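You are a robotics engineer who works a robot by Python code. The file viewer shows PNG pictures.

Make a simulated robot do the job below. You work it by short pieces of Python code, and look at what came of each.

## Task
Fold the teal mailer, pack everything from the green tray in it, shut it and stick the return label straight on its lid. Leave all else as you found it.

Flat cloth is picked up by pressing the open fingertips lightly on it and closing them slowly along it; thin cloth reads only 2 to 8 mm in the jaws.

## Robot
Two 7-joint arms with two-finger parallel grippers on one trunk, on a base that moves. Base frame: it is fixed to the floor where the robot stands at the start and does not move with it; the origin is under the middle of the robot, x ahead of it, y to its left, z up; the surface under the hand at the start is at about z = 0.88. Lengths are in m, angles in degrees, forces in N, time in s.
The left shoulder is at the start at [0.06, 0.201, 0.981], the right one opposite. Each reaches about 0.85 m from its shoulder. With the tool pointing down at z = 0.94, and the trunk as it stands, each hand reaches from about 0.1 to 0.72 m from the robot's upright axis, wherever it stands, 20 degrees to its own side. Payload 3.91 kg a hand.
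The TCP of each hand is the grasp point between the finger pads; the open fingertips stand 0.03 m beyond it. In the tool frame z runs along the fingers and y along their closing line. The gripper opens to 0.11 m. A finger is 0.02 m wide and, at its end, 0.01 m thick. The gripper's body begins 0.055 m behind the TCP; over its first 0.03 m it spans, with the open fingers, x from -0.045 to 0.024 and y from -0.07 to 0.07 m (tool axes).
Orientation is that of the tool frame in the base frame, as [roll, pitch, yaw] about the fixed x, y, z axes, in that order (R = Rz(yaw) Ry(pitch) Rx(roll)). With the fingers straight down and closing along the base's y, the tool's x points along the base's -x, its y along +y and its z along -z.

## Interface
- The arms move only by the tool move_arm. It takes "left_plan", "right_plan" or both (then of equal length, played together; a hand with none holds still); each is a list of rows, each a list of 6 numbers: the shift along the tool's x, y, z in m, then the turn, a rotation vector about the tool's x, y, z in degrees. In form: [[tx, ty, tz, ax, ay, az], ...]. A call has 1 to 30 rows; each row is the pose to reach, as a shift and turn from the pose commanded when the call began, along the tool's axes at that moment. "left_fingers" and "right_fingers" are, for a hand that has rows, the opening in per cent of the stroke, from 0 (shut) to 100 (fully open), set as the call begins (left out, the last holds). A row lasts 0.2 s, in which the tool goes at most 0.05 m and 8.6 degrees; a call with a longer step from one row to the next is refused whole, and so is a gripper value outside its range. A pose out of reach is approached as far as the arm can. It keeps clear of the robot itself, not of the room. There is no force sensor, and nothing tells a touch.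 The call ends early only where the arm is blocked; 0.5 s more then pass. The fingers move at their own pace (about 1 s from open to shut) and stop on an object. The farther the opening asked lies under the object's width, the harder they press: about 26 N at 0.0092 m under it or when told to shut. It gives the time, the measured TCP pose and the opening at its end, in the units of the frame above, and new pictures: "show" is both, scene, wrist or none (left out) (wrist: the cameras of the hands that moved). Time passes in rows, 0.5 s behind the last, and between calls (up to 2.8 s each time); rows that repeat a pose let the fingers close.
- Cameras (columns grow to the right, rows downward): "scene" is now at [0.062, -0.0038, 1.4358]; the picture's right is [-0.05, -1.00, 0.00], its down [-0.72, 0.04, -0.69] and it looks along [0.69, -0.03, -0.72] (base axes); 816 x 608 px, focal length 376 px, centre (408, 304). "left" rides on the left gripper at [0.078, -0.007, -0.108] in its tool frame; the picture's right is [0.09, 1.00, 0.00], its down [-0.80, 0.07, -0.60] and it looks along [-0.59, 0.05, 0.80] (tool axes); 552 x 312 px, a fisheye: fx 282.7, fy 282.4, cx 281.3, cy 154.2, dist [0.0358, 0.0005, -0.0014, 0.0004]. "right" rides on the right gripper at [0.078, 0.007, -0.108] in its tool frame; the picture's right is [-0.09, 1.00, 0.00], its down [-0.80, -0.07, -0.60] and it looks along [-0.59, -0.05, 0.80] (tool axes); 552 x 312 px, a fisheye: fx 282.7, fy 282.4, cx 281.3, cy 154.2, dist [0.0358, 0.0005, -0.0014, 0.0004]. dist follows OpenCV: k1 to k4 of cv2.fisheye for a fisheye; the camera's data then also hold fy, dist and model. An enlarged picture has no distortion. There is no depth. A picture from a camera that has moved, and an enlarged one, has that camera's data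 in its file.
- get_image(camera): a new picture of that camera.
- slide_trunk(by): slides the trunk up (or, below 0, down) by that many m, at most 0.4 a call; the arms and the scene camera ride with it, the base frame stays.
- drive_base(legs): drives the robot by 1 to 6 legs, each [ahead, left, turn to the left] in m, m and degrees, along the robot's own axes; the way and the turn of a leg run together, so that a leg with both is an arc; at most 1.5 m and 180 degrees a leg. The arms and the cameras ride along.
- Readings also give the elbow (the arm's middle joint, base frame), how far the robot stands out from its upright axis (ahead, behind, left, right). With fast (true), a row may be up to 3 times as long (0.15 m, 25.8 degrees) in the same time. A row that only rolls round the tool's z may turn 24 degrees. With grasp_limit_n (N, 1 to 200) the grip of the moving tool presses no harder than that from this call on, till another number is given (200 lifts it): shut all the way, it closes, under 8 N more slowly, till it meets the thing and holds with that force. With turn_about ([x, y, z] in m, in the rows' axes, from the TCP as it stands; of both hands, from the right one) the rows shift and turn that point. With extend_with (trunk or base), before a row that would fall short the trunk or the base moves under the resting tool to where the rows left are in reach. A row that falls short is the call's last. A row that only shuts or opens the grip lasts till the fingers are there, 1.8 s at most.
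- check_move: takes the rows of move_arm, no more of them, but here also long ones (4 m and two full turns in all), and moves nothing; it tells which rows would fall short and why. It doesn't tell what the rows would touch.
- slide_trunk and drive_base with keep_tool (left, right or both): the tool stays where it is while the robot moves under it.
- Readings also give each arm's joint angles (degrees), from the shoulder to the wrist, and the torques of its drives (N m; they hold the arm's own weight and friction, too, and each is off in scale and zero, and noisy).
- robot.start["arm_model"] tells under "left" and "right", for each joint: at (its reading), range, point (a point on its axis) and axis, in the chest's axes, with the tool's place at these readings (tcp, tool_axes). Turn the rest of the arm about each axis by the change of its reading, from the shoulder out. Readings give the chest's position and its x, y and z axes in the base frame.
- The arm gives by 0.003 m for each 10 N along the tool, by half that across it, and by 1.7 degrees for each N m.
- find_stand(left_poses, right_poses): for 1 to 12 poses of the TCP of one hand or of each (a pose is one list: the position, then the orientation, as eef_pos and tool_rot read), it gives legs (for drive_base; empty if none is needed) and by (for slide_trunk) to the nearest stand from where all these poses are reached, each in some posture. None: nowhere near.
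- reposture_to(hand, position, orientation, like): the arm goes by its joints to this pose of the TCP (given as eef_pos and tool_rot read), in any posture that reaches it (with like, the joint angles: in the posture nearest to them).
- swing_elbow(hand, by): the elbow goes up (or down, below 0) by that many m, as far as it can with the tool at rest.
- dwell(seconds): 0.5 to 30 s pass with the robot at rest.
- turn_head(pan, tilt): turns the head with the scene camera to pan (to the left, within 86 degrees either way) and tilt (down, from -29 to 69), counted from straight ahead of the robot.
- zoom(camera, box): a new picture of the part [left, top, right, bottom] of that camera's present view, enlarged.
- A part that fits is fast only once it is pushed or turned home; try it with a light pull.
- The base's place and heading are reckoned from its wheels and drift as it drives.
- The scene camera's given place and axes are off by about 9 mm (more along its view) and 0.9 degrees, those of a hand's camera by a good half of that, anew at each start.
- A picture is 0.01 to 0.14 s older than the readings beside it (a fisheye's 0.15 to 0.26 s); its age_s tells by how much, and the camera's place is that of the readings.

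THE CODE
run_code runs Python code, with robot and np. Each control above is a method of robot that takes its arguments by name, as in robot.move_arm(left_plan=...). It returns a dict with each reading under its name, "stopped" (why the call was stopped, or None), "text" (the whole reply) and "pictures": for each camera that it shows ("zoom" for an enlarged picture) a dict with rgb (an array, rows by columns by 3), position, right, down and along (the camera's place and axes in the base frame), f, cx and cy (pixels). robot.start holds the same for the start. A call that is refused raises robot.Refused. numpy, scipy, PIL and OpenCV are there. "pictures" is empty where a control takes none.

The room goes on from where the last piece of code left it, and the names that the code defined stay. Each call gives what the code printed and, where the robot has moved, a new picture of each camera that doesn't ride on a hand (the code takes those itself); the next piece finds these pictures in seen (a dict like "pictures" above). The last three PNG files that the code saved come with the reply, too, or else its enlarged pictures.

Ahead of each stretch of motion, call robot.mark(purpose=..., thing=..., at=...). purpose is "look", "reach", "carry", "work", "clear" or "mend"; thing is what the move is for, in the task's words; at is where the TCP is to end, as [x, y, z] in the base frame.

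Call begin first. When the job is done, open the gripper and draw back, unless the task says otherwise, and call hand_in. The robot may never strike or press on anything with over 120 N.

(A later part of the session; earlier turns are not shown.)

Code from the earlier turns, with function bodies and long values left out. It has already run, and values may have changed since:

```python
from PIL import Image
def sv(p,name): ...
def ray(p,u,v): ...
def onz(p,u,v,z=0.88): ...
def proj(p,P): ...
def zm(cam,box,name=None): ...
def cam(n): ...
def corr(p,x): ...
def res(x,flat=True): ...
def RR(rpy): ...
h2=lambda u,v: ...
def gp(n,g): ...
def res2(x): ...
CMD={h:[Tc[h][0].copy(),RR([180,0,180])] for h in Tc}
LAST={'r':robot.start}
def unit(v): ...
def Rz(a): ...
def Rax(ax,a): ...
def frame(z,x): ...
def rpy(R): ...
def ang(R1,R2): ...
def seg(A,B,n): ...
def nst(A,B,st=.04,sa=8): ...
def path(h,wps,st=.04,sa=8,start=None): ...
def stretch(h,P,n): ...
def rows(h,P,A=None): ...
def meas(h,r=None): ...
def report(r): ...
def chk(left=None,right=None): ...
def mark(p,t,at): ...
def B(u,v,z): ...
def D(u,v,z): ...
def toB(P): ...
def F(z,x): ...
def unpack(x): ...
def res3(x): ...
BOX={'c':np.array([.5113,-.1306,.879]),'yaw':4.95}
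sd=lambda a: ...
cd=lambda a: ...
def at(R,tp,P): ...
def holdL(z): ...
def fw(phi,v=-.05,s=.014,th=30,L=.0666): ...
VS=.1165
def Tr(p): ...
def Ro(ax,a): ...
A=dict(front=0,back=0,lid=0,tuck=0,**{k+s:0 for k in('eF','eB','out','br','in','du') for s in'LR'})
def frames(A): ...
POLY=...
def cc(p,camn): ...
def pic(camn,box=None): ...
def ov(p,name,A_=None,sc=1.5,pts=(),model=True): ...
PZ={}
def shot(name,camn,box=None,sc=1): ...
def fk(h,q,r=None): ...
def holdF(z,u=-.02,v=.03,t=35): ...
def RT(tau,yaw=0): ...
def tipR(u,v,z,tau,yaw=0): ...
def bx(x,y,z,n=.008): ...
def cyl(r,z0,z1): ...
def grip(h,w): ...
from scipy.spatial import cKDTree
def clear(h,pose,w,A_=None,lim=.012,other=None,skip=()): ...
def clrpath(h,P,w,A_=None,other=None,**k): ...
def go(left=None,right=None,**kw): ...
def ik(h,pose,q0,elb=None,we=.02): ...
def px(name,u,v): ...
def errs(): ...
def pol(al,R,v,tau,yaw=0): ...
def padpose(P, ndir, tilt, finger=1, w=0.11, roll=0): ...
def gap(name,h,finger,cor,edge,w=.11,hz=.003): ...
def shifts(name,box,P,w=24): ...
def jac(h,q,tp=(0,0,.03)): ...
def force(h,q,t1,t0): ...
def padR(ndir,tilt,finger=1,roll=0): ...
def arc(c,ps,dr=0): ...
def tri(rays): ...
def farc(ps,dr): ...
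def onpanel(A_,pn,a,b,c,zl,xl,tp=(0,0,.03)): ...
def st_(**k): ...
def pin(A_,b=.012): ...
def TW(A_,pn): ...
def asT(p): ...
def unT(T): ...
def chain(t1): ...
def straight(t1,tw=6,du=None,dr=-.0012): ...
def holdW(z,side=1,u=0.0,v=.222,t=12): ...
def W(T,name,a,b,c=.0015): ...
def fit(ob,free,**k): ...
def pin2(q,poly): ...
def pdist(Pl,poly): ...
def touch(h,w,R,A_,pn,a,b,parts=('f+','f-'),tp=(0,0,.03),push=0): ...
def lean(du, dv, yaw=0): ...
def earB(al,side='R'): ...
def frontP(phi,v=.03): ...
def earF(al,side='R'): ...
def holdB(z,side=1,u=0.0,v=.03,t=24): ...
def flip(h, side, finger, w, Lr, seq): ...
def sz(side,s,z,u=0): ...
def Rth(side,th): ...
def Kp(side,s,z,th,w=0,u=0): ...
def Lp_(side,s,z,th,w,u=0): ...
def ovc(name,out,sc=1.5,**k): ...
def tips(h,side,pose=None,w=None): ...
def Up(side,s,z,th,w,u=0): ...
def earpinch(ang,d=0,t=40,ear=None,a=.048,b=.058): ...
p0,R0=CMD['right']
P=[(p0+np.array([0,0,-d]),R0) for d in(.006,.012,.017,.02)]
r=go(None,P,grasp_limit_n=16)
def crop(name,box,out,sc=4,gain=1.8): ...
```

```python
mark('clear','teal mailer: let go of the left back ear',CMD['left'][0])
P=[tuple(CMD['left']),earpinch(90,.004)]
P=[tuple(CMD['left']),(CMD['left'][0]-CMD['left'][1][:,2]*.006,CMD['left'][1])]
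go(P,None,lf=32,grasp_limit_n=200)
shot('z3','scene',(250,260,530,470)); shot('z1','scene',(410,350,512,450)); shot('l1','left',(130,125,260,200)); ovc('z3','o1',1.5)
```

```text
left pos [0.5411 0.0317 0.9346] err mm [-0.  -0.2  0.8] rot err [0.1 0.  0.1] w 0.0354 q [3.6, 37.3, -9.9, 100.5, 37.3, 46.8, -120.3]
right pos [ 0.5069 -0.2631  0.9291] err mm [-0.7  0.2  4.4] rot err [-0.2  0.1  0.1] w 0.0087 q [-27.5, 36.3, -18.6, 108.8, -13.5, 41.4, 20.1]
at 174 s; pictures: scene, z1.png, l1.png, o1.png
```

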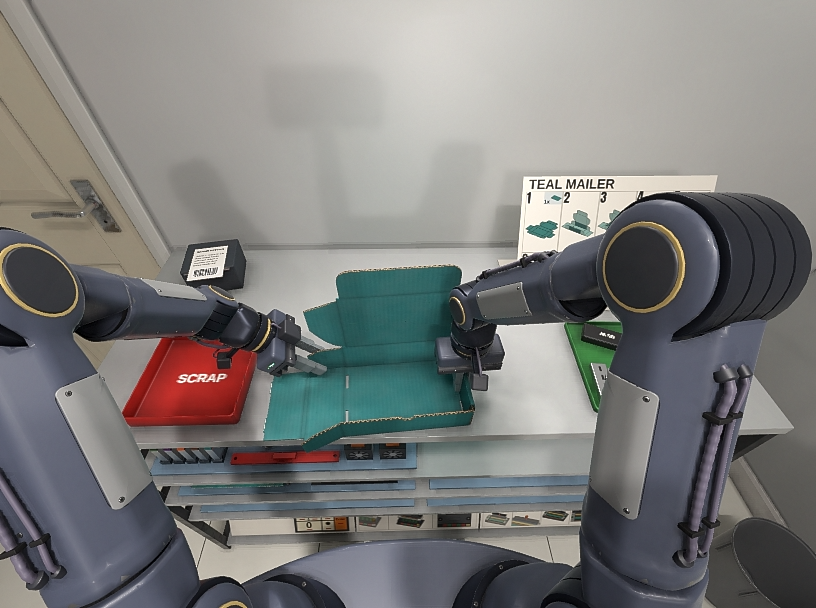

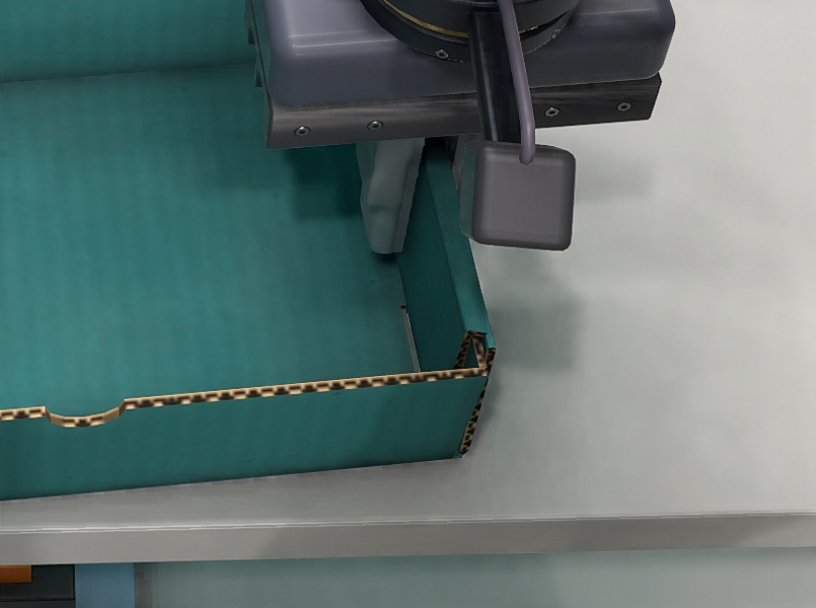

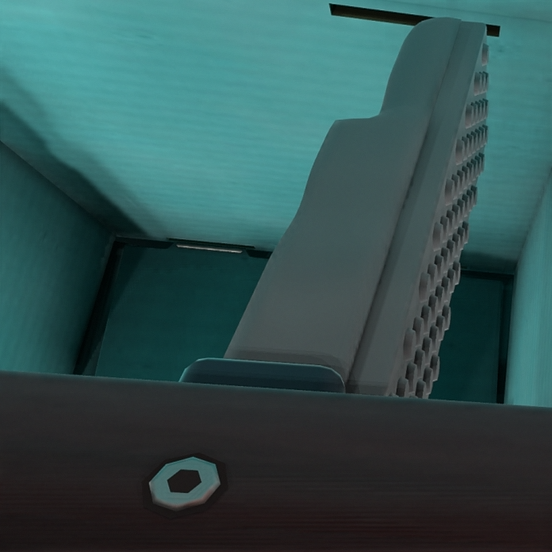

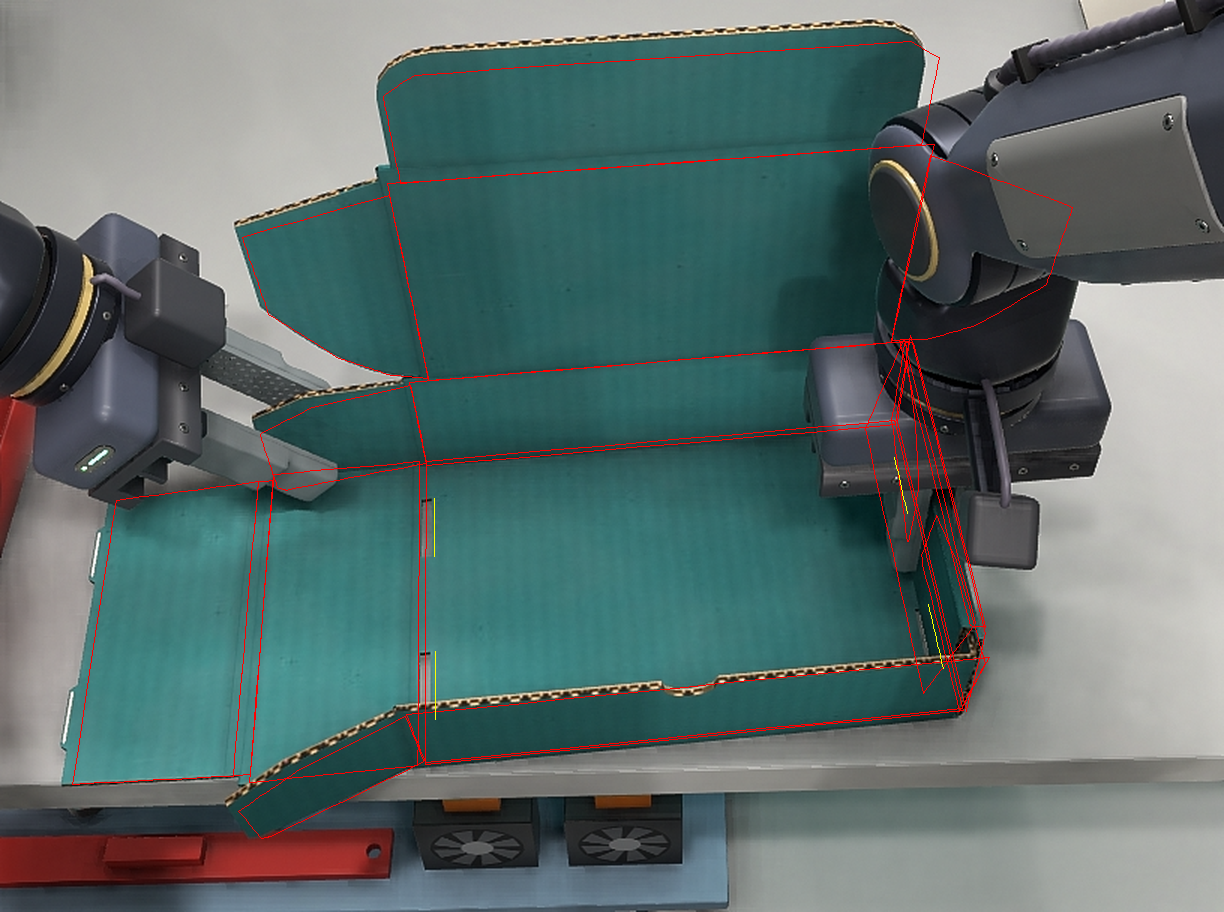

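```python
A.update(outR=90.5,brR=62,inR=117.5,eFR=91,eBR=91)
fit([('z1','front',-.0666,-.1134,487,372),('z1','front',0,-.1134,460,458,-1),('z3','front',-.0666,.1134,397/1.5,708/1.5),('z3','inL',-.0682,.065,63/1.5,785/1.5),('z3','base',.0735,None,600/1.5,452/1.5,1),('z3','back',.0666,None,600/1.5,363/1.5,1),
('z1','outR',-.075,-.0685,490,348),('z3','base',.0547,.1095,427/1.5,500/1.5),('z1','base',-.0237,-.1080,402,307),('z3','lid',.144,None,600/1.5,156/1.5,1),('z3','eBL',.049,.0693,254/1.5,417/1.5),('z3','eFL',-.049,.0693,226/1.5,803/1.5)],['front','back','outR','lid','eBL','eFL'])
print(tips('right',-1))
Rf=F(lean(-15,42)[:,2],Rz(BOX['yaw'])@np.array([0,1,0.]))
def fpush(ang,v=-.088,a=-.052):
    # shut left fingers on the outer face of the front wall
    T=TW(st_(front=ang),'front'); p=(T@np.array([a,v,0,1]))[:3]-Rf@np.array([0,0,.03]); G=grip('left',0)
    Pl=(np.vstack([G['f+'],G['f-']])@Rf.T+p-T[:3,3])@T[:3,:3]; m=pin2(Pl[:,:2],POLY['front'])<.001
    return (p-T[:3,2]*(Pl[m,2].max()+.0015),Rf)
c=fpush(A['front']); e=fpush(90); print(np.round(toB(c[0]),3),np.round(toB(e[0]),3))
p0,R0=CMD['left']
mid=seg((p0,R0),c,3)
PL=path('left',[(p0-R0[:,2]*.04,R0),(B(.02,.15,.115),mid[0][1]),(B(-.06,.04,.13),mid[1][1]),(c[0]+D(-.016,.025,.04),Rf),(c[0]+D(-.012,.004,.006),Rf),(c[0]+D(-.004,0,0),Rf)],st=.04)
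for p_ in PL+[e]: print(np.round(toB(p_[0]),3),clear('left',p_,.035 if p_ is PL[0] else 0,other=('right',meas('right'),.009)))
chk(PL+[e],None)
```

```text
shift mm,deg [-2.1  3.2 -0.3] {'front': 83.9, 'back': 87.3, 'outR': 90.4, 'lid': 6.7, 'eBL': 0.9, 'eFL': -19.8} res mm [ 0.8 -0.6 -1.   1.5 -0.5  0.5 -0.2  0.2  0.4  0.  -0.  -0.   0.2 -0.5  1.1 -0.8 -0.  -0.5 -0.   0.1 -0. ]
{'c': array([ 0.496 , -0.1517,  0.8797]), 'yaw': 8.0087807557635}
[array([-0.0047,  0.0089,  0.0194]), array([-0.0048,  0.0002,  0.0194])]
[-0.101 -0.069  0.074] [-0.095 -0.069  0.075]
[0.068 0.201 0.085] {}
[0.044 0.176 0.1  ] {}
[0.02  0.15  0.115] {'body:duL': 10}
[0.    0.122 0.119] {}
[-0.02   0.095  0.122] {}
[-0.04   0.067  0.126] {}
[-0.06  0.04  0.13] {}
[-0.079  0.012  0.125] {}
[-0.098 -0.016  0.119] {}
[-0.117 -0.044  0.114] {}
[-0.115 -0.055  0.097] {'hands': 29}
[-0.113 -0.065  0.08 ] {'f+:front': 12, 'hands': 19}
[-0.105 -0.069  0.074] {'f+:front': 4, 'hands': 14}
[-0.095 -0.069  0.075] {'f+:front': 0, 'f-:front': 5, 'hands': 13}
every row is in reach
at 174 s; pictures: scene
```

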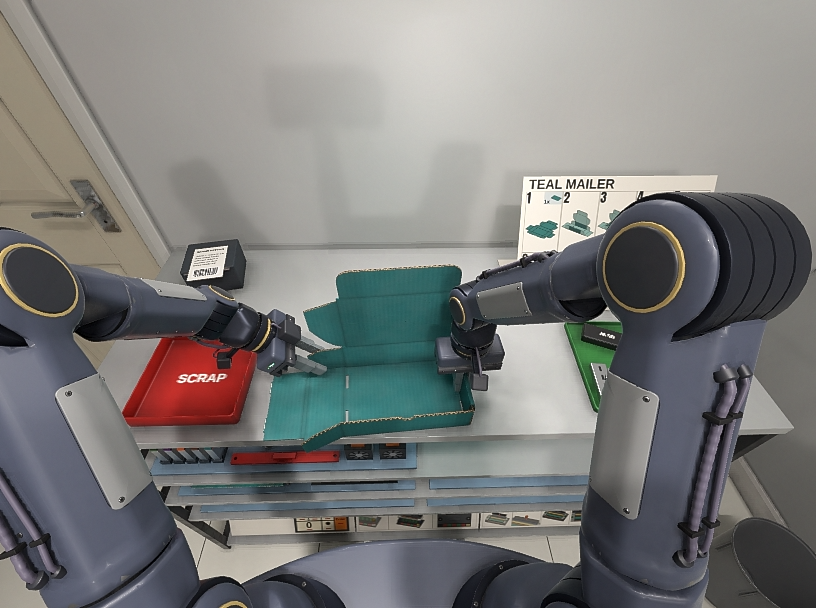

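```python
def Rsl(e,a,side=1):
    z=D(cd(e)*sd(a),-side*cd(e)*cd(a),-sd(e)); return F(z,np.array([0,0,-1.]))
def toppress(R,side,u,z,h):
    # lowest point of the shut fingertips on the fold
    G=grip(h,0); Pt=np.vstack([G['f+'],G['f-']])@R.T; low=Pt[Pt[:,2]<Pt[:,2].min()+.0005].mean(0)
    return (sz(side,.005,z,u)-low,R)
for e in(25,30,35,40,45):
    for a in(15,30,45,60):
        p_=toppress(Rsl(e,a),-1,-.056,.0745,'left'); c_=clear('left',p_,0,other=('right',meas('right'),.009))
        print(e,a,{k:v for k,v in c_.items() if not k.startswith('f') or 'front' in k})
```

```text
25 15 {'hands': 12}
25 30 {'hands': 2}
25 45 {'hands': 3}
25 60 {'hands': 2}
30 15 {'hands': 6}
30 30 {'hands': 1}
30 45 {'hands': 1}
30 60 {'hands': 1}
35 15 {'hands': 2}
35 30 {'hands': 2}
35 45 {'hands': 2}
35 60 {'hands': 2}
40 15 {'hands': 1}
40 30 {'hands': 1}
40 45 {'hands': 1}
40 60 {'hands': 1}
45 15 {'hands': 0}
45 30 {'hands': 1}
45 45 {'hands': 0}
45 60 {'hands': 1}
at 174 s; pictures: none, as the robot has not moved
```

```python
def hd(h,pose,w,oh,opose,ow):
    o={}
    for a,P1 in grip(h,w).items():
        for b,P2 in grip(oh,ow).items():
            d=cKDTree(P2@opose[1].T+opose[0]).query(P1@pose[1].T+pose[0])[0].min()
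            if d<.025: o[a+'/'+b]=int(d*1000)
    return o
for e,a in((15,20),(15,30),(20,15),(20,25),(25,10),(25,15),(25,20)):
    p_=toppress(Rsl(e,a),-1,-.06,.0745,'left'); c_=clear('left',p_,0,lim=.025)
    print(e,a,{k:v for k,v in c_.items() if not k.startswith('f')},hd('left',p_,0,'right',meas('right'),.009),np.round(toB(p_[0]+p_[1]@np.array([.088,-.007,-.12])),3))
p_=toppress(Rsl(20,22),-1,-.06,.0745,'left'); chk([p_],None); print(ik('left',p_,LAST['r']['left_joint angles']))
```

```text
15 20 {'body:front': 14} {'f+/body': 23, 'body/cam': 22} [-0.144  0.031  0.038]
15 30 {'body:front': 14} {'f+/body': 23, 'body/cam': 13} [-0.167  0.014  0.038]
20 15 {'body:front': 23, 'cam:front': 20} {'f+/body': 22, 'body/body': 18, 'body/cam': 19} [-0.132  0.04   0.053]
20 25 {'body:front': 23} {'f+/body': 22, 'body/cam': 11} [-0.157  0.025  0.053]
25 10 {'cam:front': 9} {'f+/body': 20, 'body/body': 9, 'body/cam': 16} [-0.119  0.047  0.067]
25 15 {'cam:front': 22} {'f+/body': 21, 'body/body': 13, 'body/cam': 13} [-0.132  0.041  0.067]
25 20 {} {'f+/body': 22, 'body/body': 17, 'body/cam': 9} [-0.146  0.034  0.067]
every row is in reach
(array([ -57.5886,   53.1797,  -25.6104,  134.6481,  158.7838,   63.8405, -172.    ]), np.float64(4.518251804447777e-08), array([[ 0.114 , -0.0195,  0.9317],
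       [ 0.109 ,  0.0354,  1.0829],
       [ 0.1562, -0.004 ,  1.1635],
       [ 0.2662, -0.0962,  1.3517],
       [ 0.2828, -0.0972,  1.2532],
       [ 0.3181, -0.0992,  1.044 ],
       [ 0.3587, -0.151 ,  1.0201]]))
at 174 s; pictures: scene
```

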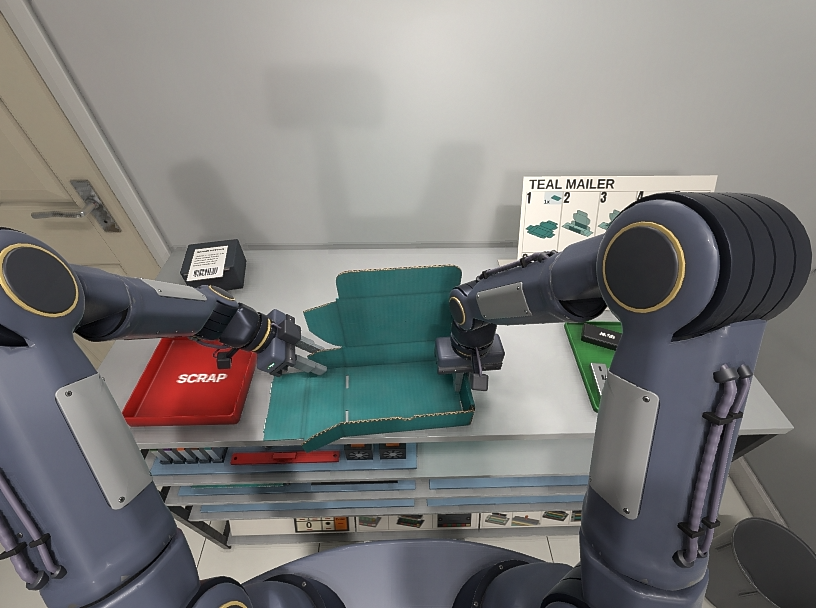

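```python
def palm(side,psi,zc,uc,s=.0045):
    # pinching hand, top tipped toward the robot by psi; pad point 0.027 from the tip at (uc,zc)
    R=Rax(D(0,1,0),-psi)@Rth(side,0)
    return at(R,(0,0,.003),sz(side,s,zc,uc))
cur=toB(CMD['right'][0]+CMD['right'][1]@np.array([0,0,.003])); print(cur, VS+cur[1], np.round(CMD['right'][1].T@Rth(-1,0),3))
s0=VS+cur[1]
P=[palm(-1,ps,cur[2]-.003*ps/35,cur[0]+.002*ps/35,s0) for ps in(6,12,18,24,30,35)]
for p_ in P: print(np.round(toB(p_[0]+p_[1]@np.array([.024,0,-.055])),4),np.round(toB(p_[0]+p_[1]@np.array([.01,0,.03])),4),{k:v for k,v in clear('right',p_,.009).items() if not k.startswith('f')})
chk(None,P)
```

```text
[-0.004  -0.1121  0.042 ] 0.00435657571773948 [[ 1.     0.012  0.   ]
 [-0.012  1.     0.   ]
 [ 0.     0.     1.   ]]
[-0.0336 -0.1121  0.0967] [-0.0108 -0.1121  0.0136] {}
[-0.0389 -0.1121  0.0927] [-0.0075 -0.1121  0.0125] {}
[-0.0438 -0.1121  0.0882] [-0.0042 -0.1121  0.0117] {}
[-0.0482 -0.1121  0.0832] [-0.0008 -0.1121  0.0112] {'body:brR': 9, 'body:inR': 10}
[-0.0521 -0.1121  0.0777] [ 0.0025 -0.1121  0.011 ] {'body:eFR': 11, 'body:outR': 8, 'body:brR': 4, 'body:inR': 4}
[-0.055  -0.1121  0.0727] [ 0.0053 -0.1121  0.0111] {'body:eFR': 6, 'body:outR': 3, 'body:brR': 1, 'body:inR': 0}
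every row is in reach
at 174 s; pictures: scene
```

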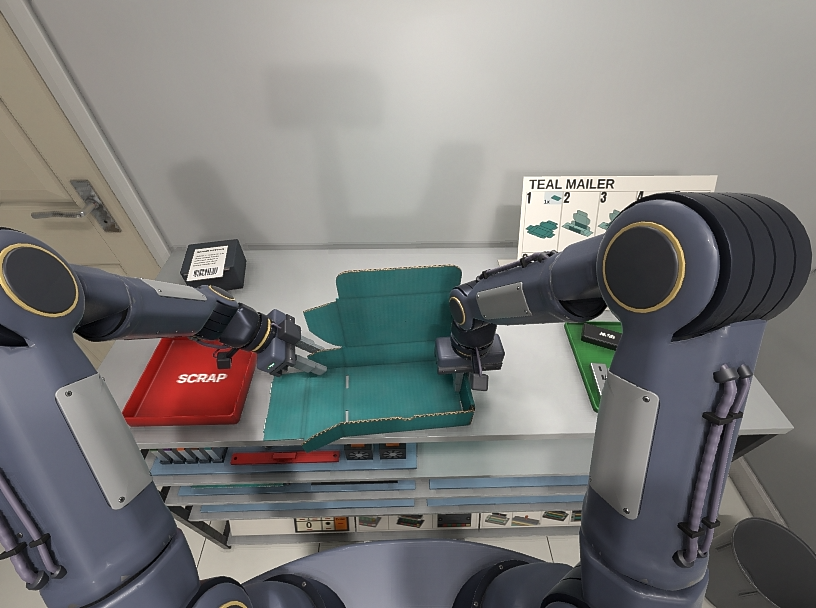

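```python
p0,R0=CMD['right']; c0=p0+R0@np.array([0,0,.003])
def tipped(ps,dz,du=0): return at(R0@Rax((0,1,0),-ps),(0,0,.003),c0+D(du,0,dz))
print(np.round(tipped(35,0)[1].T@palm(-1,35,0,0)[1],2))
if (tipped(35,0)[1].T@palm(-1,35,0,0)[1])[0,0]<.9:
    def tipped(ps,dz,du=0): return at(R0@Rax((0,1,0),ps),(0,0,.003),c0+D(du,0,dz))
P=[tipped(ps,-.005*ps/35,.002*ps/35) for ps in(6,12,18,24,30,35)]
print(np.round(toB(P[-1][0]+P[-1][1]@np.array([.024,0,-.055])),4))
mark('work','teal mailer: press the top of the right side down',P[-1][0])
r=go(None,P,grasp_limit_n=14)
p,R=meas('right'); print('palm',np.round(toB(p+R@np.array([.024,0,-.055])),4))
shot('z3','scene',(250,260,530,470)); shot('l1','left',(130,125,260,200)); shot('l0','left',sc=2)
```

```text
[[ 1.    0.01  0.  ]
 [-0.01  1.    0.01]
 [ 0.   -0.01  1.  ]]
[-0.055  -0.1115  0.0707]
left pos [0.541  0.0317 0.9346] err mm [-0.1 -0.2  0.8] rot err [ 0.1  0.  -0. ] w 0.0354 q [3.6, 37.3, -9.9, 100.5, 37.2, 46.9, -120.3]
right pos [ 0.5045 -0.2638  0.9216] err mm [-3.4 -0.6  2.4] rot err [-0.4  1.5  0. ] w 0.0086 q [-57.0, 44.8, -50.6, 132.9, -21.6, -13.4, 38.2]
palm [-0.0575 -0.1115  0.0745]
at 175 s; pictures: scene, z3.png, l1.png, l0.png
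```

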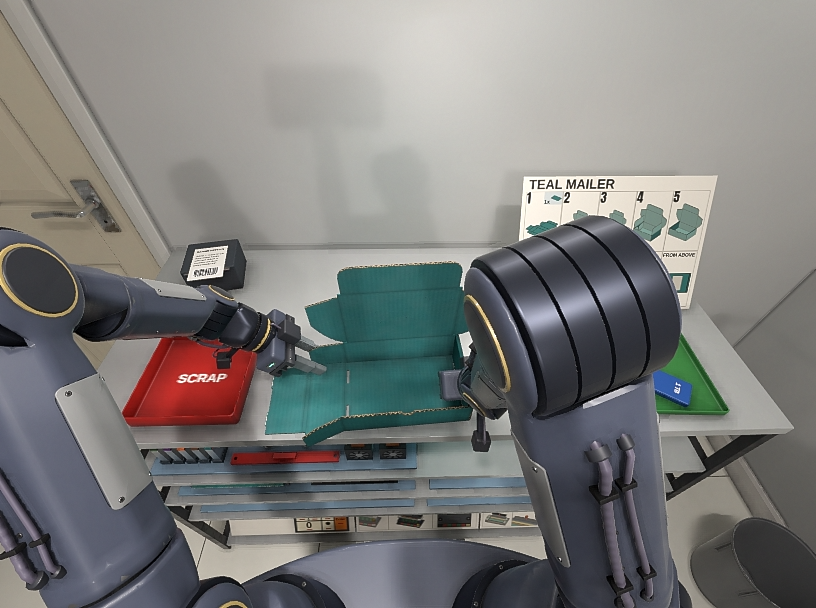

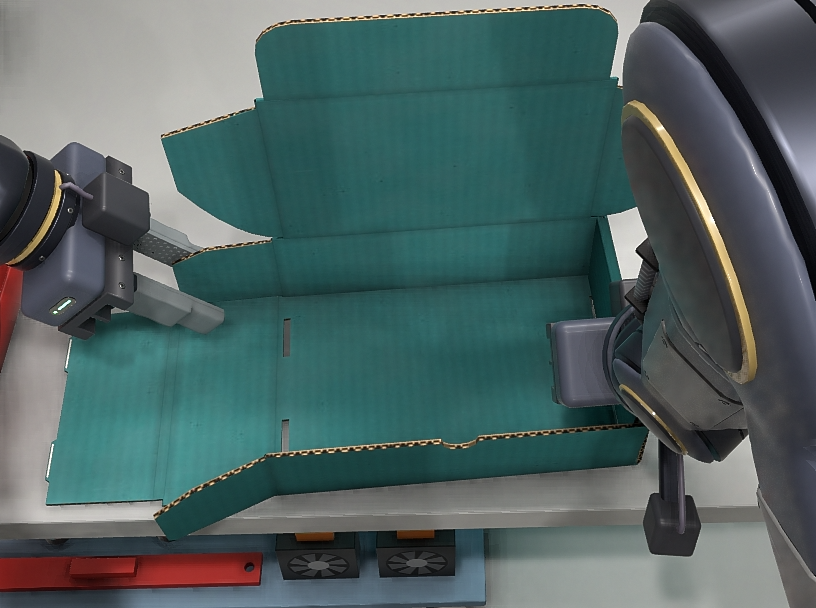

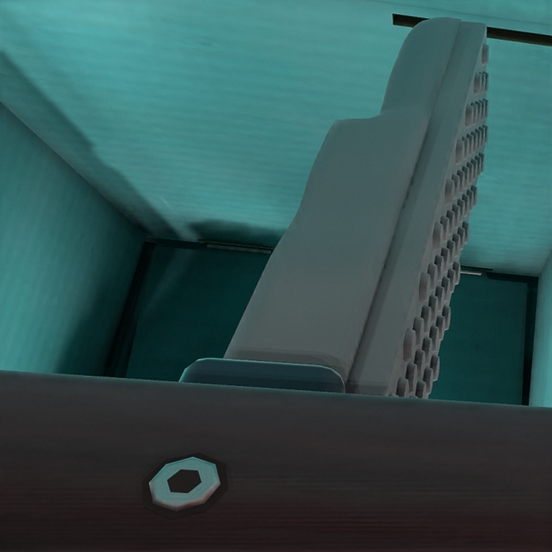

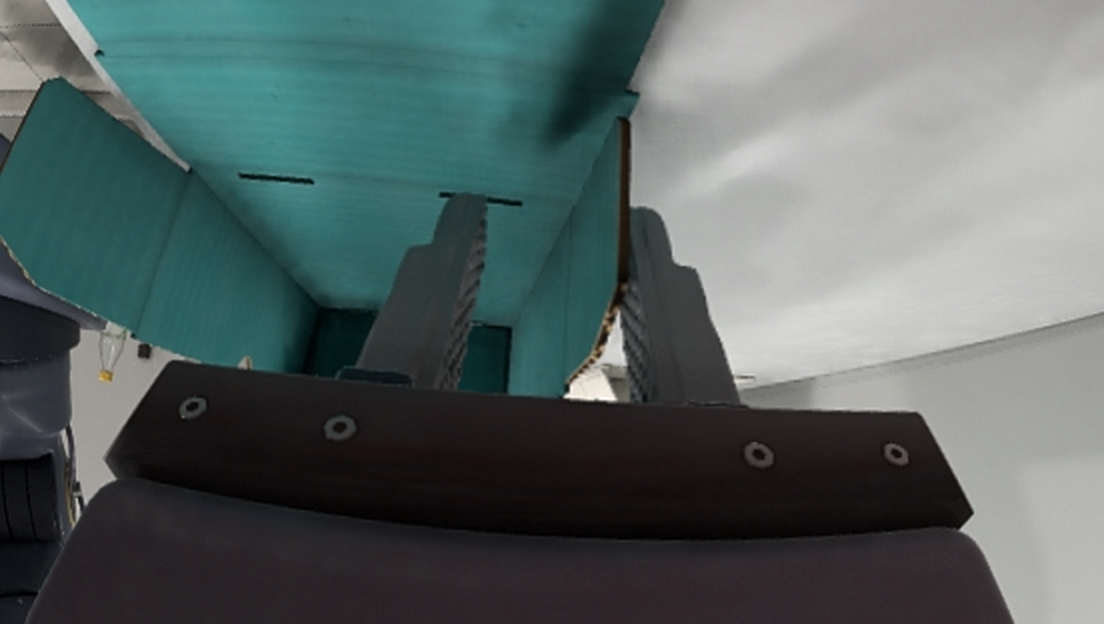

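```python
fit([('z3','front',-.0666,-.1134,646,427),('z3','front',0,-.1134,637,465,-1),('z3','front',-.0666,.1134,267,456),('z3','inL',-.0682,.065,47,505),('z3','base',.0735,None,400,288,1),('z3','back',.0666,None,400,230,1),
('z3','base',.0547,.1095,287,319),('l0','base',-.0547,.1095,240,176),('l0','base',.0547,.1095,521,204),('z3','lid',.144,None,400,91,1),('z3','eBL',.049,.0693,173,265),('z3','eFL',-.049,.0693,155,515)],['front','back','lid','eBL','eFL'])
p,R=meas('right'); print('palm',np.round(toB(p+R@np.array([.024,0,-.055])),4),tips('right',-1))
shot('l1','left',(150,135,240,190)); crop('l1',(60,170,340,270),'c1',4,2.6); shot('r0','right',sc=2)
```

```text
shift mm,deg [11.3  0.1 -0.4] {'front': 81.9, 'back': 88.3, 'lid': 5.7, 'eBL': 1.7, 'eFL': -18.6} res mm [ 3.2 -1.6 -1.4  0.3 -0.5  0.8 -0.  -1.2  0.2 -0.   0.7 -0.7 -1.3 -1.1 -0.5 -1.4 -0.   0.1  0.  -0.7  0.2]
{'c': array([ 0.5072, -0.1516,  0.8797]), 'yaw': 7.616167595691419}
palm [-0.068  -0.1105  0.0745] [array([-0.001 ,  0.0098,  0.0169]), array([-0.0011,  0.0012,  0.0169])]
at 175 s; pictures: l1.png, c1.png, r0.png
```

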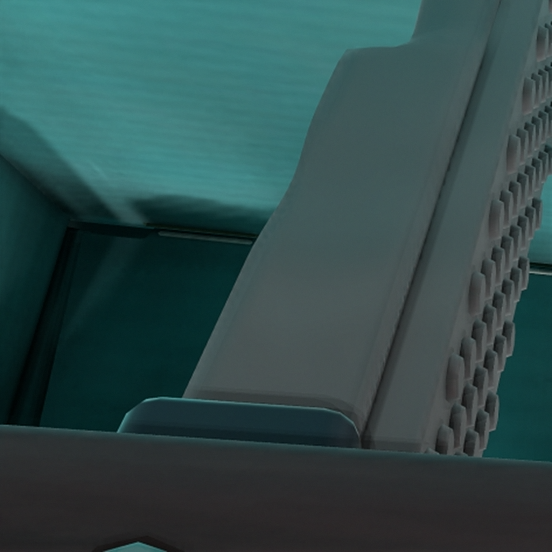

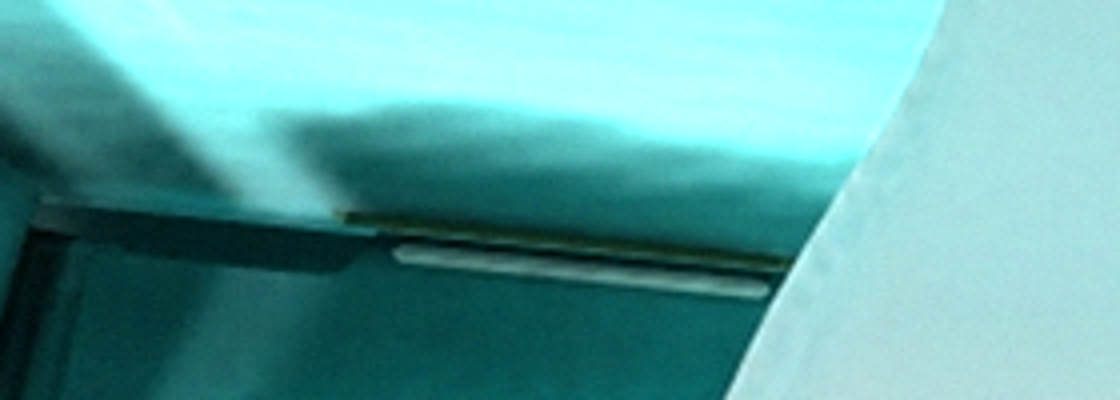

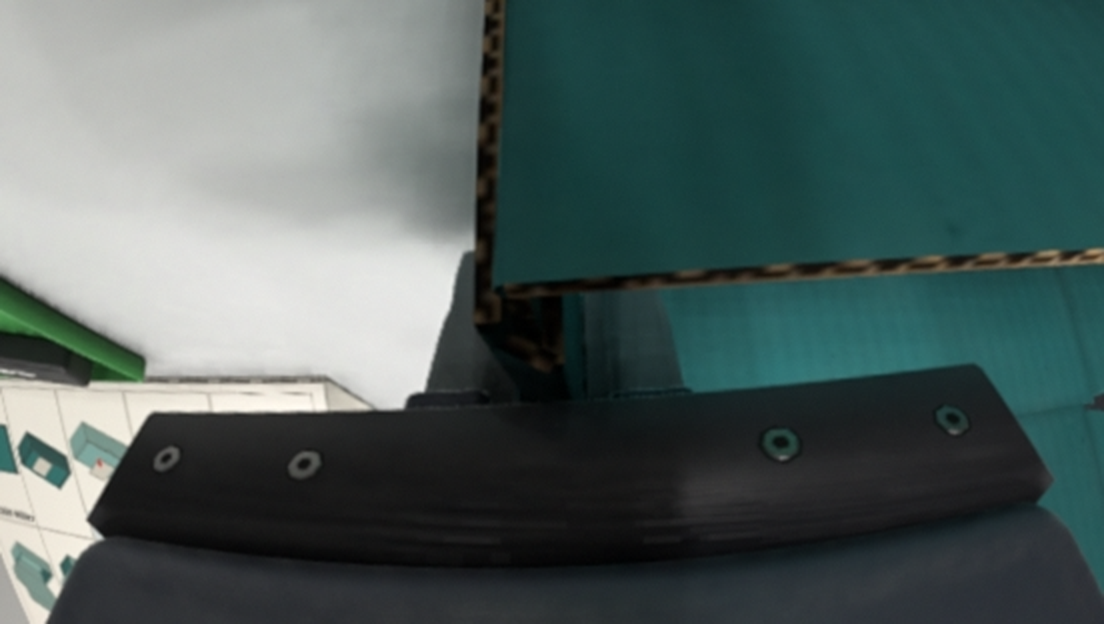

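```python
shot('r1','right',(222,125,312,215)); crop('r1',(0,0,552,552),'c1',2,3.2)
q=cc(PZ['r0'],'right'); p,R=meas('right')
o,d=ray(q,555/2,403/2); o=R.T@(o-p); d=R.T@d; print(o,d,[np.round(o+d*(x-o[0])/d[0],4) for x in(.024,.02)])
for nm,(a,b) in dict(bridge_top=(553,374),outer_top=(487,324)).items():
    o,d=ray(q,a/2,b/2); ob=toB(o); db=toB(o+d)-ob; print(nm,np.round(ob+db*((-.0715 if nm[0]=='b' else -.075)-ob[0])/db[0],4))
```

```text
[ 0.0672  0.0069 -0.0987] [-0.7216 -0.0841  0.6872] [array([ 0.024 ,  0.0019, -0.0576]), array([ 0.02  ,  0.0014, -0.0538])]
bridge_top [-0.0715 -0.1085  0.074 ]
outer_top [-0.075  -0.1146  0.0693]
at 175 s; pictures: r1.png, c1.png
```

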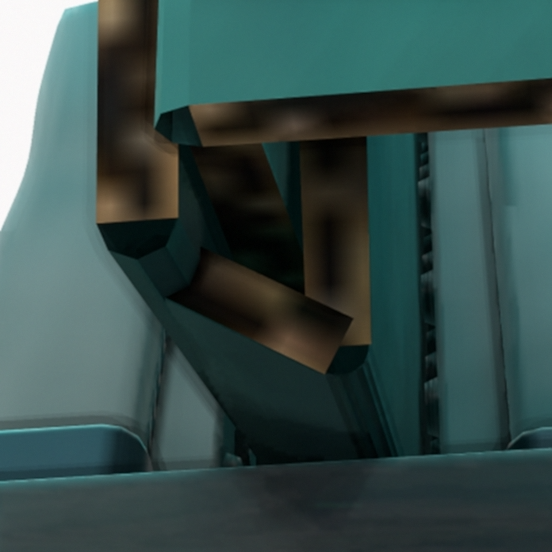

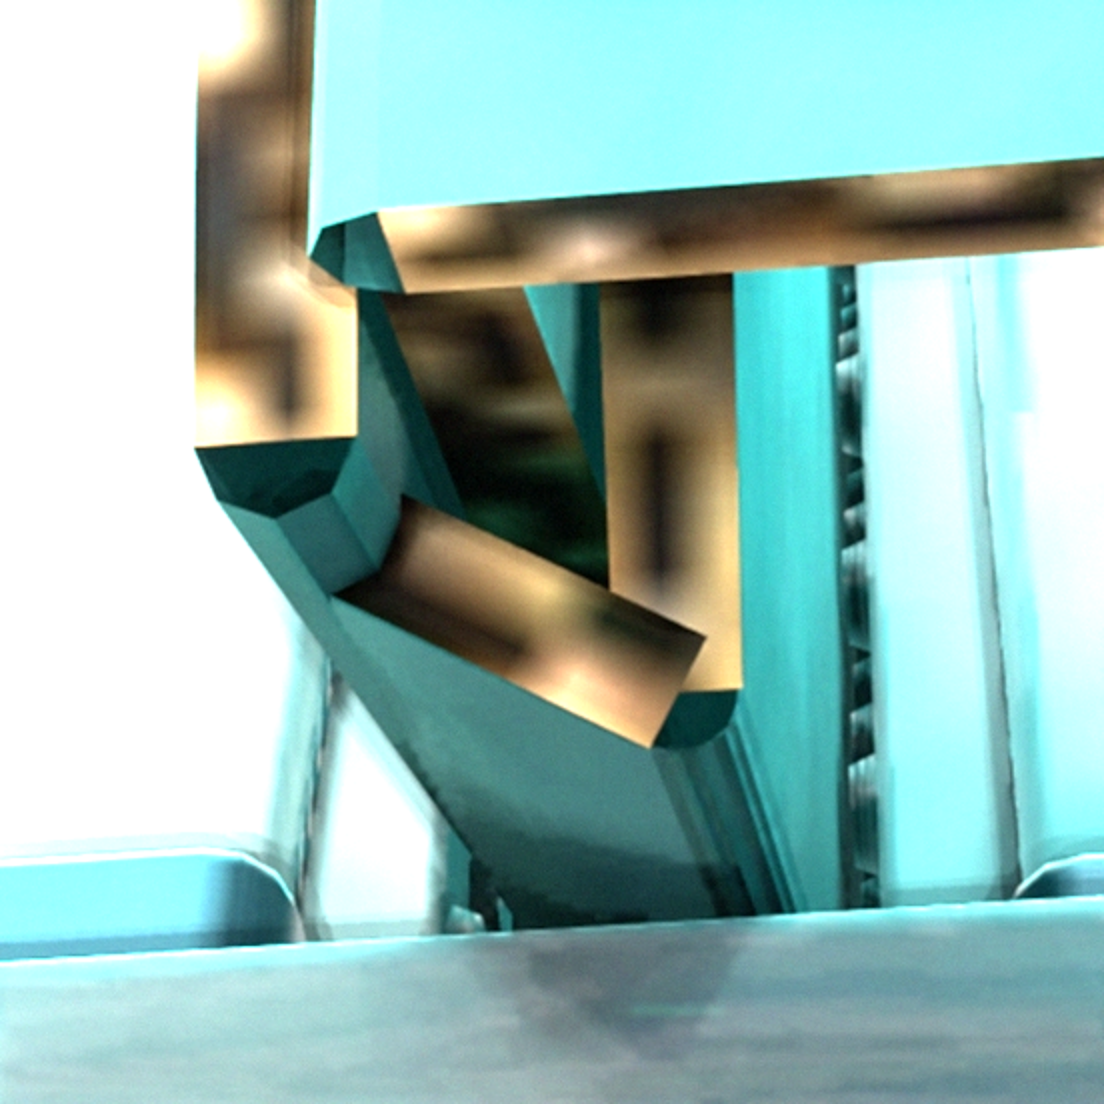

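```python
p0,R0=CMD['right']
P=[(p0+np.array([0,0,-d]),R0) for d in(.004,.008,.011)]
mark('work','teal mailer: press the top of the right side down',P[-1][0])
r=go(None,P)
p,R=meas('right'); print('palm',np.round(toB(p+R@np.array([.024,0,-.055])),4),tips('right',-1), r['right_joint torques'])
shot('l1','left',(150,135,240,190)); crop('l1',(60,170,340,270),'c1',4,2.6); shot('r1','right',(222,125,312,215)); crop('r1',(0,0,552,552),'c2',1,2.2); shot('z1','scene',(410,340,512,440))
```

```text
left pos [0.5408 0.0317 0.9342] err mm [-0.3 -0.2  0.4] rot err [ 0.1 -0.  -0. ] w 0.0355 q [3.7, 37.5, -9.9, 100.4, 37.3, 46.8, -120.4]
right pos [ 0.5065 -0.2647  0.9183] err mm [-1.4 -1.5 10.1] rot err [-0.3  1.4 -0.1] w 0.0093 q [-56.3, 45.5, -50.1, 132.5, -21.5, -13.7, 38.3]
palm [-0.0662 -0.1116  0.0711] [array([0.0009, 0.009 , 0.0136]), array([ 0.0008, -0.0003,  0.0136])] [1.03, -0.6, 3.28, 2.75, -0.54, 1.66, -0.11]
at 178 s; pictures: scene, r1.png, c2.png, z1.png
```

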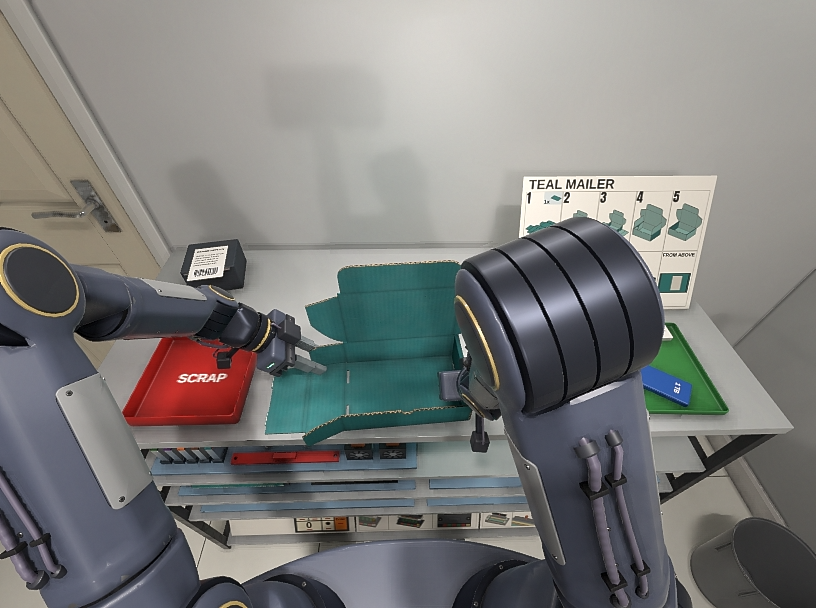

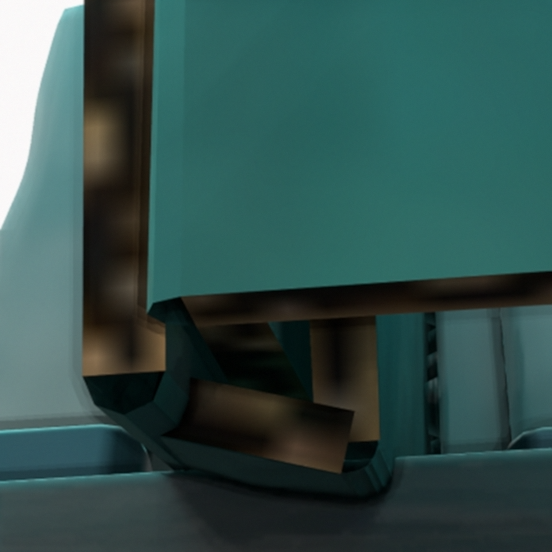

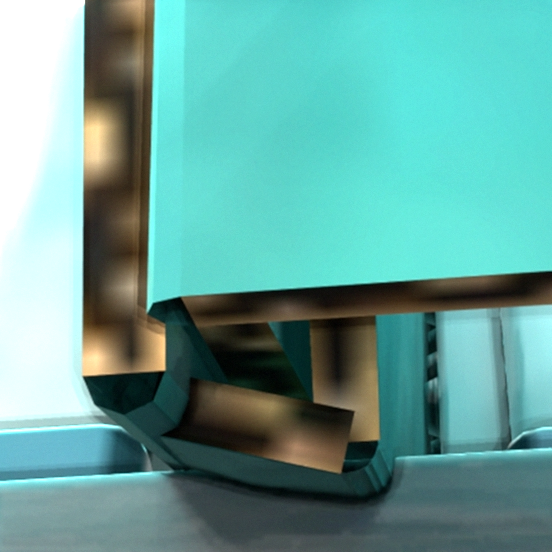

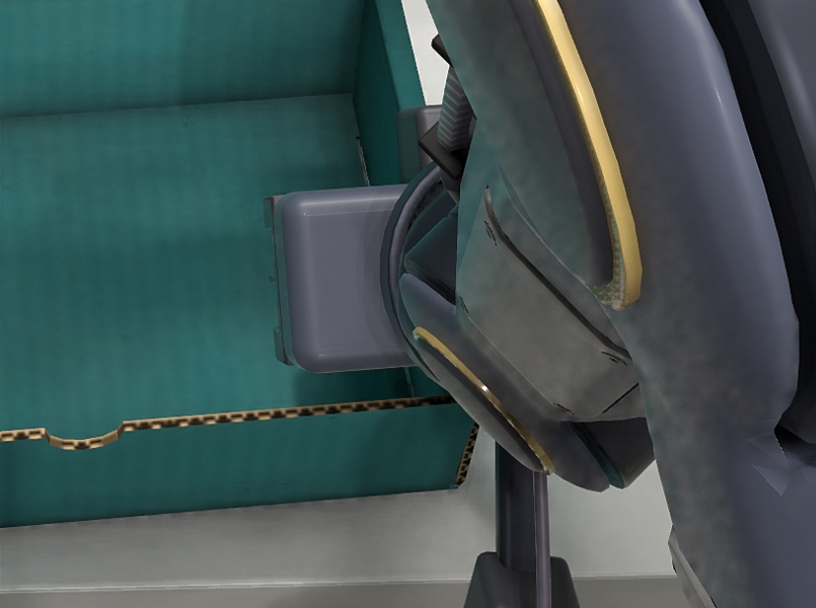

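```python
shot('l1','left',(150,135,240,190)); crop('l1',(60,170,340,270),'c1',4,2.6); shot('l2','left',(215,135,285,190)); crop('l2',(100,160,380,300),'c2',4,2.4); print(LAST['r']['text'][:300], list(LAST['r'].keys()))
```

```text
time_s: 176.1
left_eef_pos: [0.5408, 0.0317, 0.9342]
left_tool_rot: [179.9, 39.9, 104.2]
left_grip_width: 0.0355
left_joint angles: [3.7, 37.5, -9.9, 100.4, 37.3, 46.8, -120.4]
left_joint torques: [-4.45, -12.83, 2.39, -3.73, 0.46, 0.31, 0.12]
left_elbow: [0.3079, 0.1549, 1.3298]
right_eef_pos: [0.5 ['stopped', 'text', 'time_s', 'left_eef_pos', 'left_tool_rot', 'left_grip_width', 'left_joint angles', 'left_joint torques', 'left_elbow', 'right_eef_pos', 'right_tool_rot', 'right_grip_width', 'right_joint angles', 'right_joint torques', 'right_elbow', "right joints allow a turn about the tool's z of", 'trunk travel left (down, up)', 'robot x, y, heading', 'stands out', 'chest position', 'chest axes', 'head pan, tilt', 'pictures']
at 178 s; pictures: c1.png, l2.png, c2.png
```

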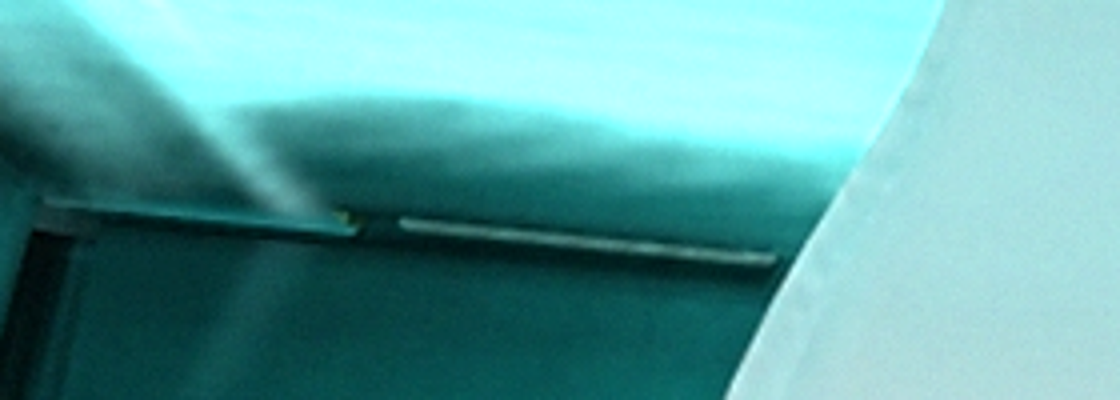

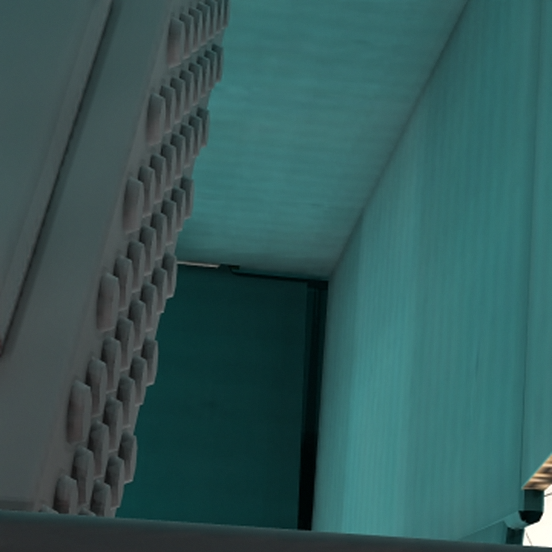

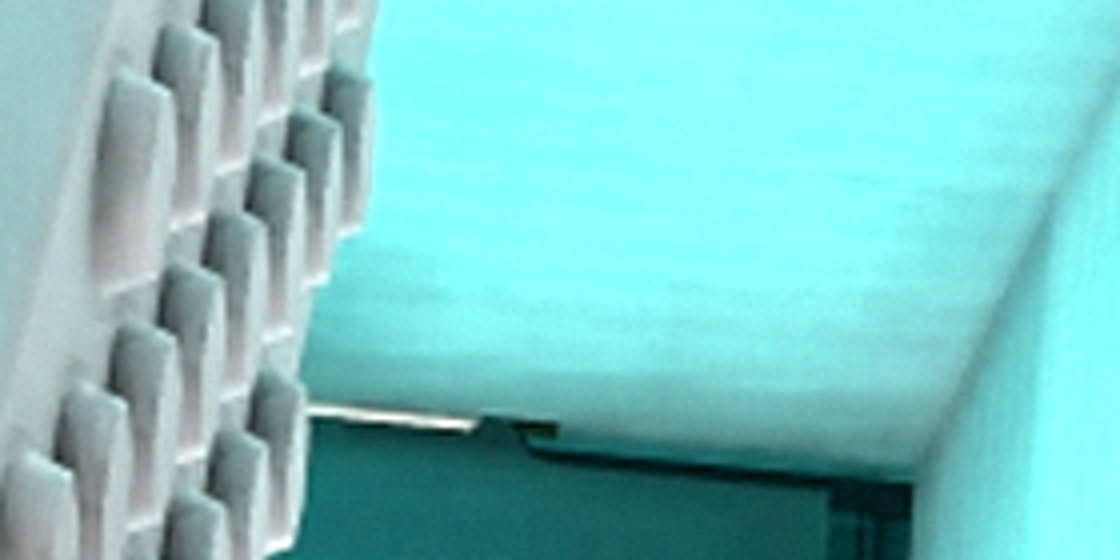

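```python
p0,R0=CMD['right']
P=[(p0+np.array([0,0,-d]),R0) for d in(.003,.006)]
r=go(None,P)
p,R=meas('right'); print('palm',np.round(toB(p+R@np.array([.024,0,-.055])),4),tips('right',-1), r['right_joint torques'])
shot('l1','left',(150,135,240,190)); crop('l1',(60,170,340,270),'c1',4,2.6); shot('r1','right',(222,125,312,215)); crop('r1',(0,0,552,552),'c2',1,2.2); crop('l1',(60,170,340,270),'c1',4,2.6)
```

```text
left pos [0.5418 0.0314 0.9348] err mm [ 0.7 -0.5  1. ] rot err [ 0.1 -0.1  0. ] w 0.0355 q [3.6, 37.5, -9.9, 100.4, 37.3, 46.9, -120.4]
right pos [ 0.5069 -0.2642  0.9155] err mm [-1.  -1.  13.3] rot err [-0.4  2.  -0.2] w 0.0097 q [-55.9, 45.8, -49.6, 132.1, -21.4, -13.1, 38.5]
palm [-0.0653 -0.111   0.0689] [array([0.0011, 0.0096, 0.0106]), array([ 0.001 , -0.0001,  0.0107])] [1.38, 1.38, 4.84, 4.37, -0.82, 1.76, -0.14]
at 179 s; pictures: scene, r1.png, c2.png, c1.png
```

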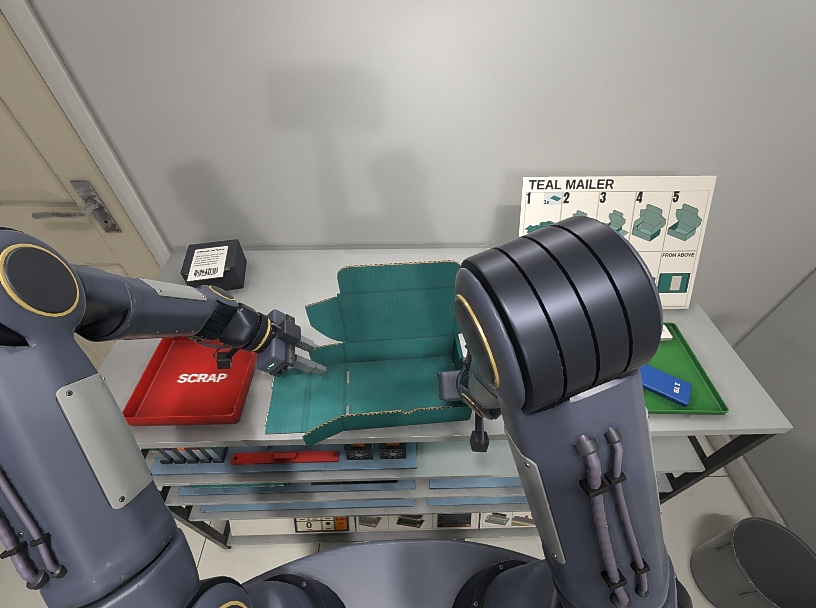

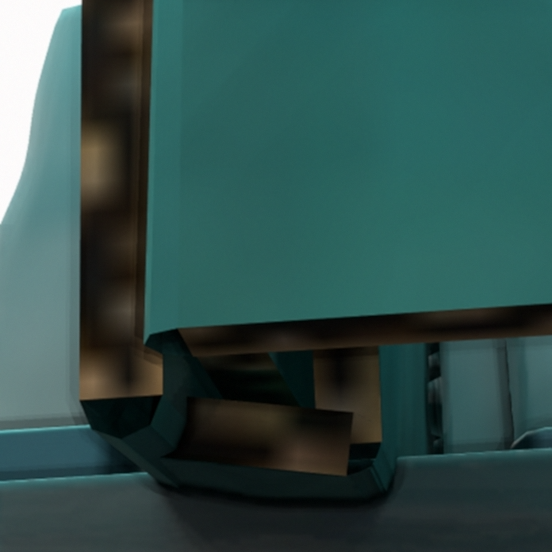

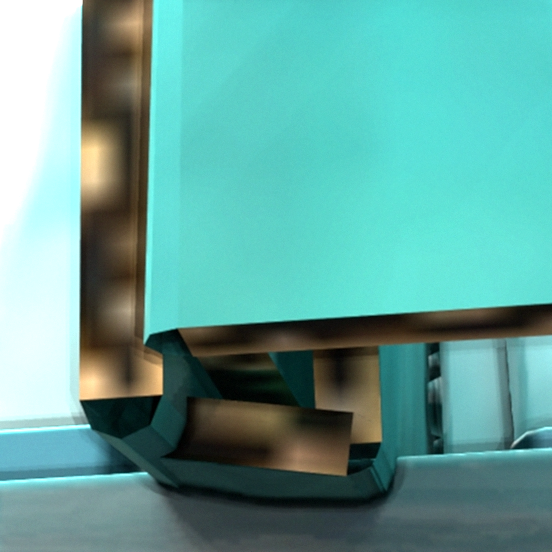

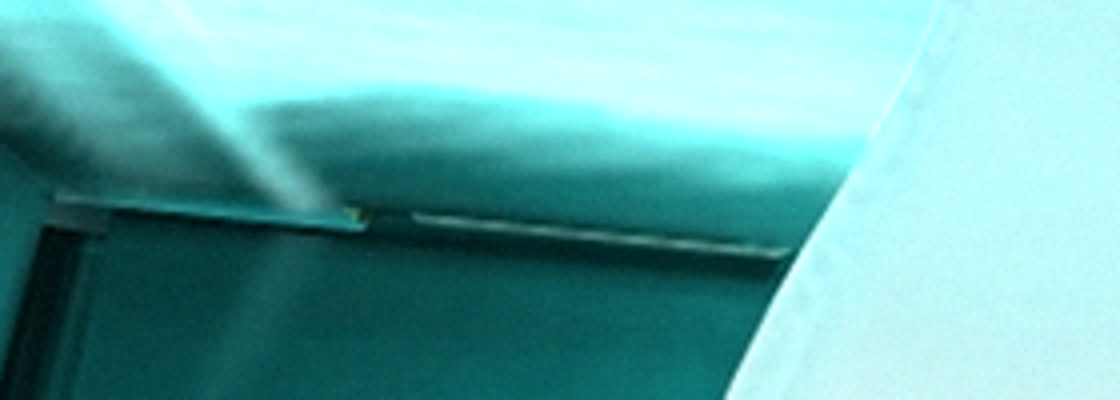

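```python
p0,R0=CMD['right']
P=[(p0+np.array([0,0,d]),R0) for d in(.010,.018)]
mark('clear','teal mailer: ease off the right side to check that it holds',P[-1][0])
go(None,P,quiet=True)
r=go(None,[(p0+np.array([0,0,.022]),R0)]*2,rf=17)
p,R=meas('right'); print('palm',np.round(toB(p+R@np.array([.024,0,-.055])),4),tips('right',-1), r['right_joint torques'])
shot('l1','left',(150,135,240,190)); shot('r1','right',(222,100,312,190)); crop('r1',(0,0,552,552),'c2',1,2.2); crop('l1',(60,170,340,270),'c1',4,2.6)
```

```text
left pos [0.5416 0.0304 0.9348] err mm [ 0.5 -1.5  1. ] rot err [ 0.1  0.  -0.1] w 0.0354 q [3.6, 37.2, -9.9, 100.6, 37.2, 46.9, -120.3]
right pos [ 0.5074 -0.265   0.9224] err mm [-0.5 -1.8 -1.8] rot err [-0.1  0.3 -0.1] w 0.0184 q [-57.6, 44.7, -51.3, 133.3, -20.6, -14.3, 37.4]
palm [-0.0659 -0.112   0.0743] [array([0.0023, 0.0131, 0.018 ]), array([ 0.0021, -0.0053,  0.018 ])] [-2.23, -8.29, -1.2, -3.82, 0.1, -0.6, -0.17]
at 181 s; pictures: scene, r1.png, c2.png, c1.png
```

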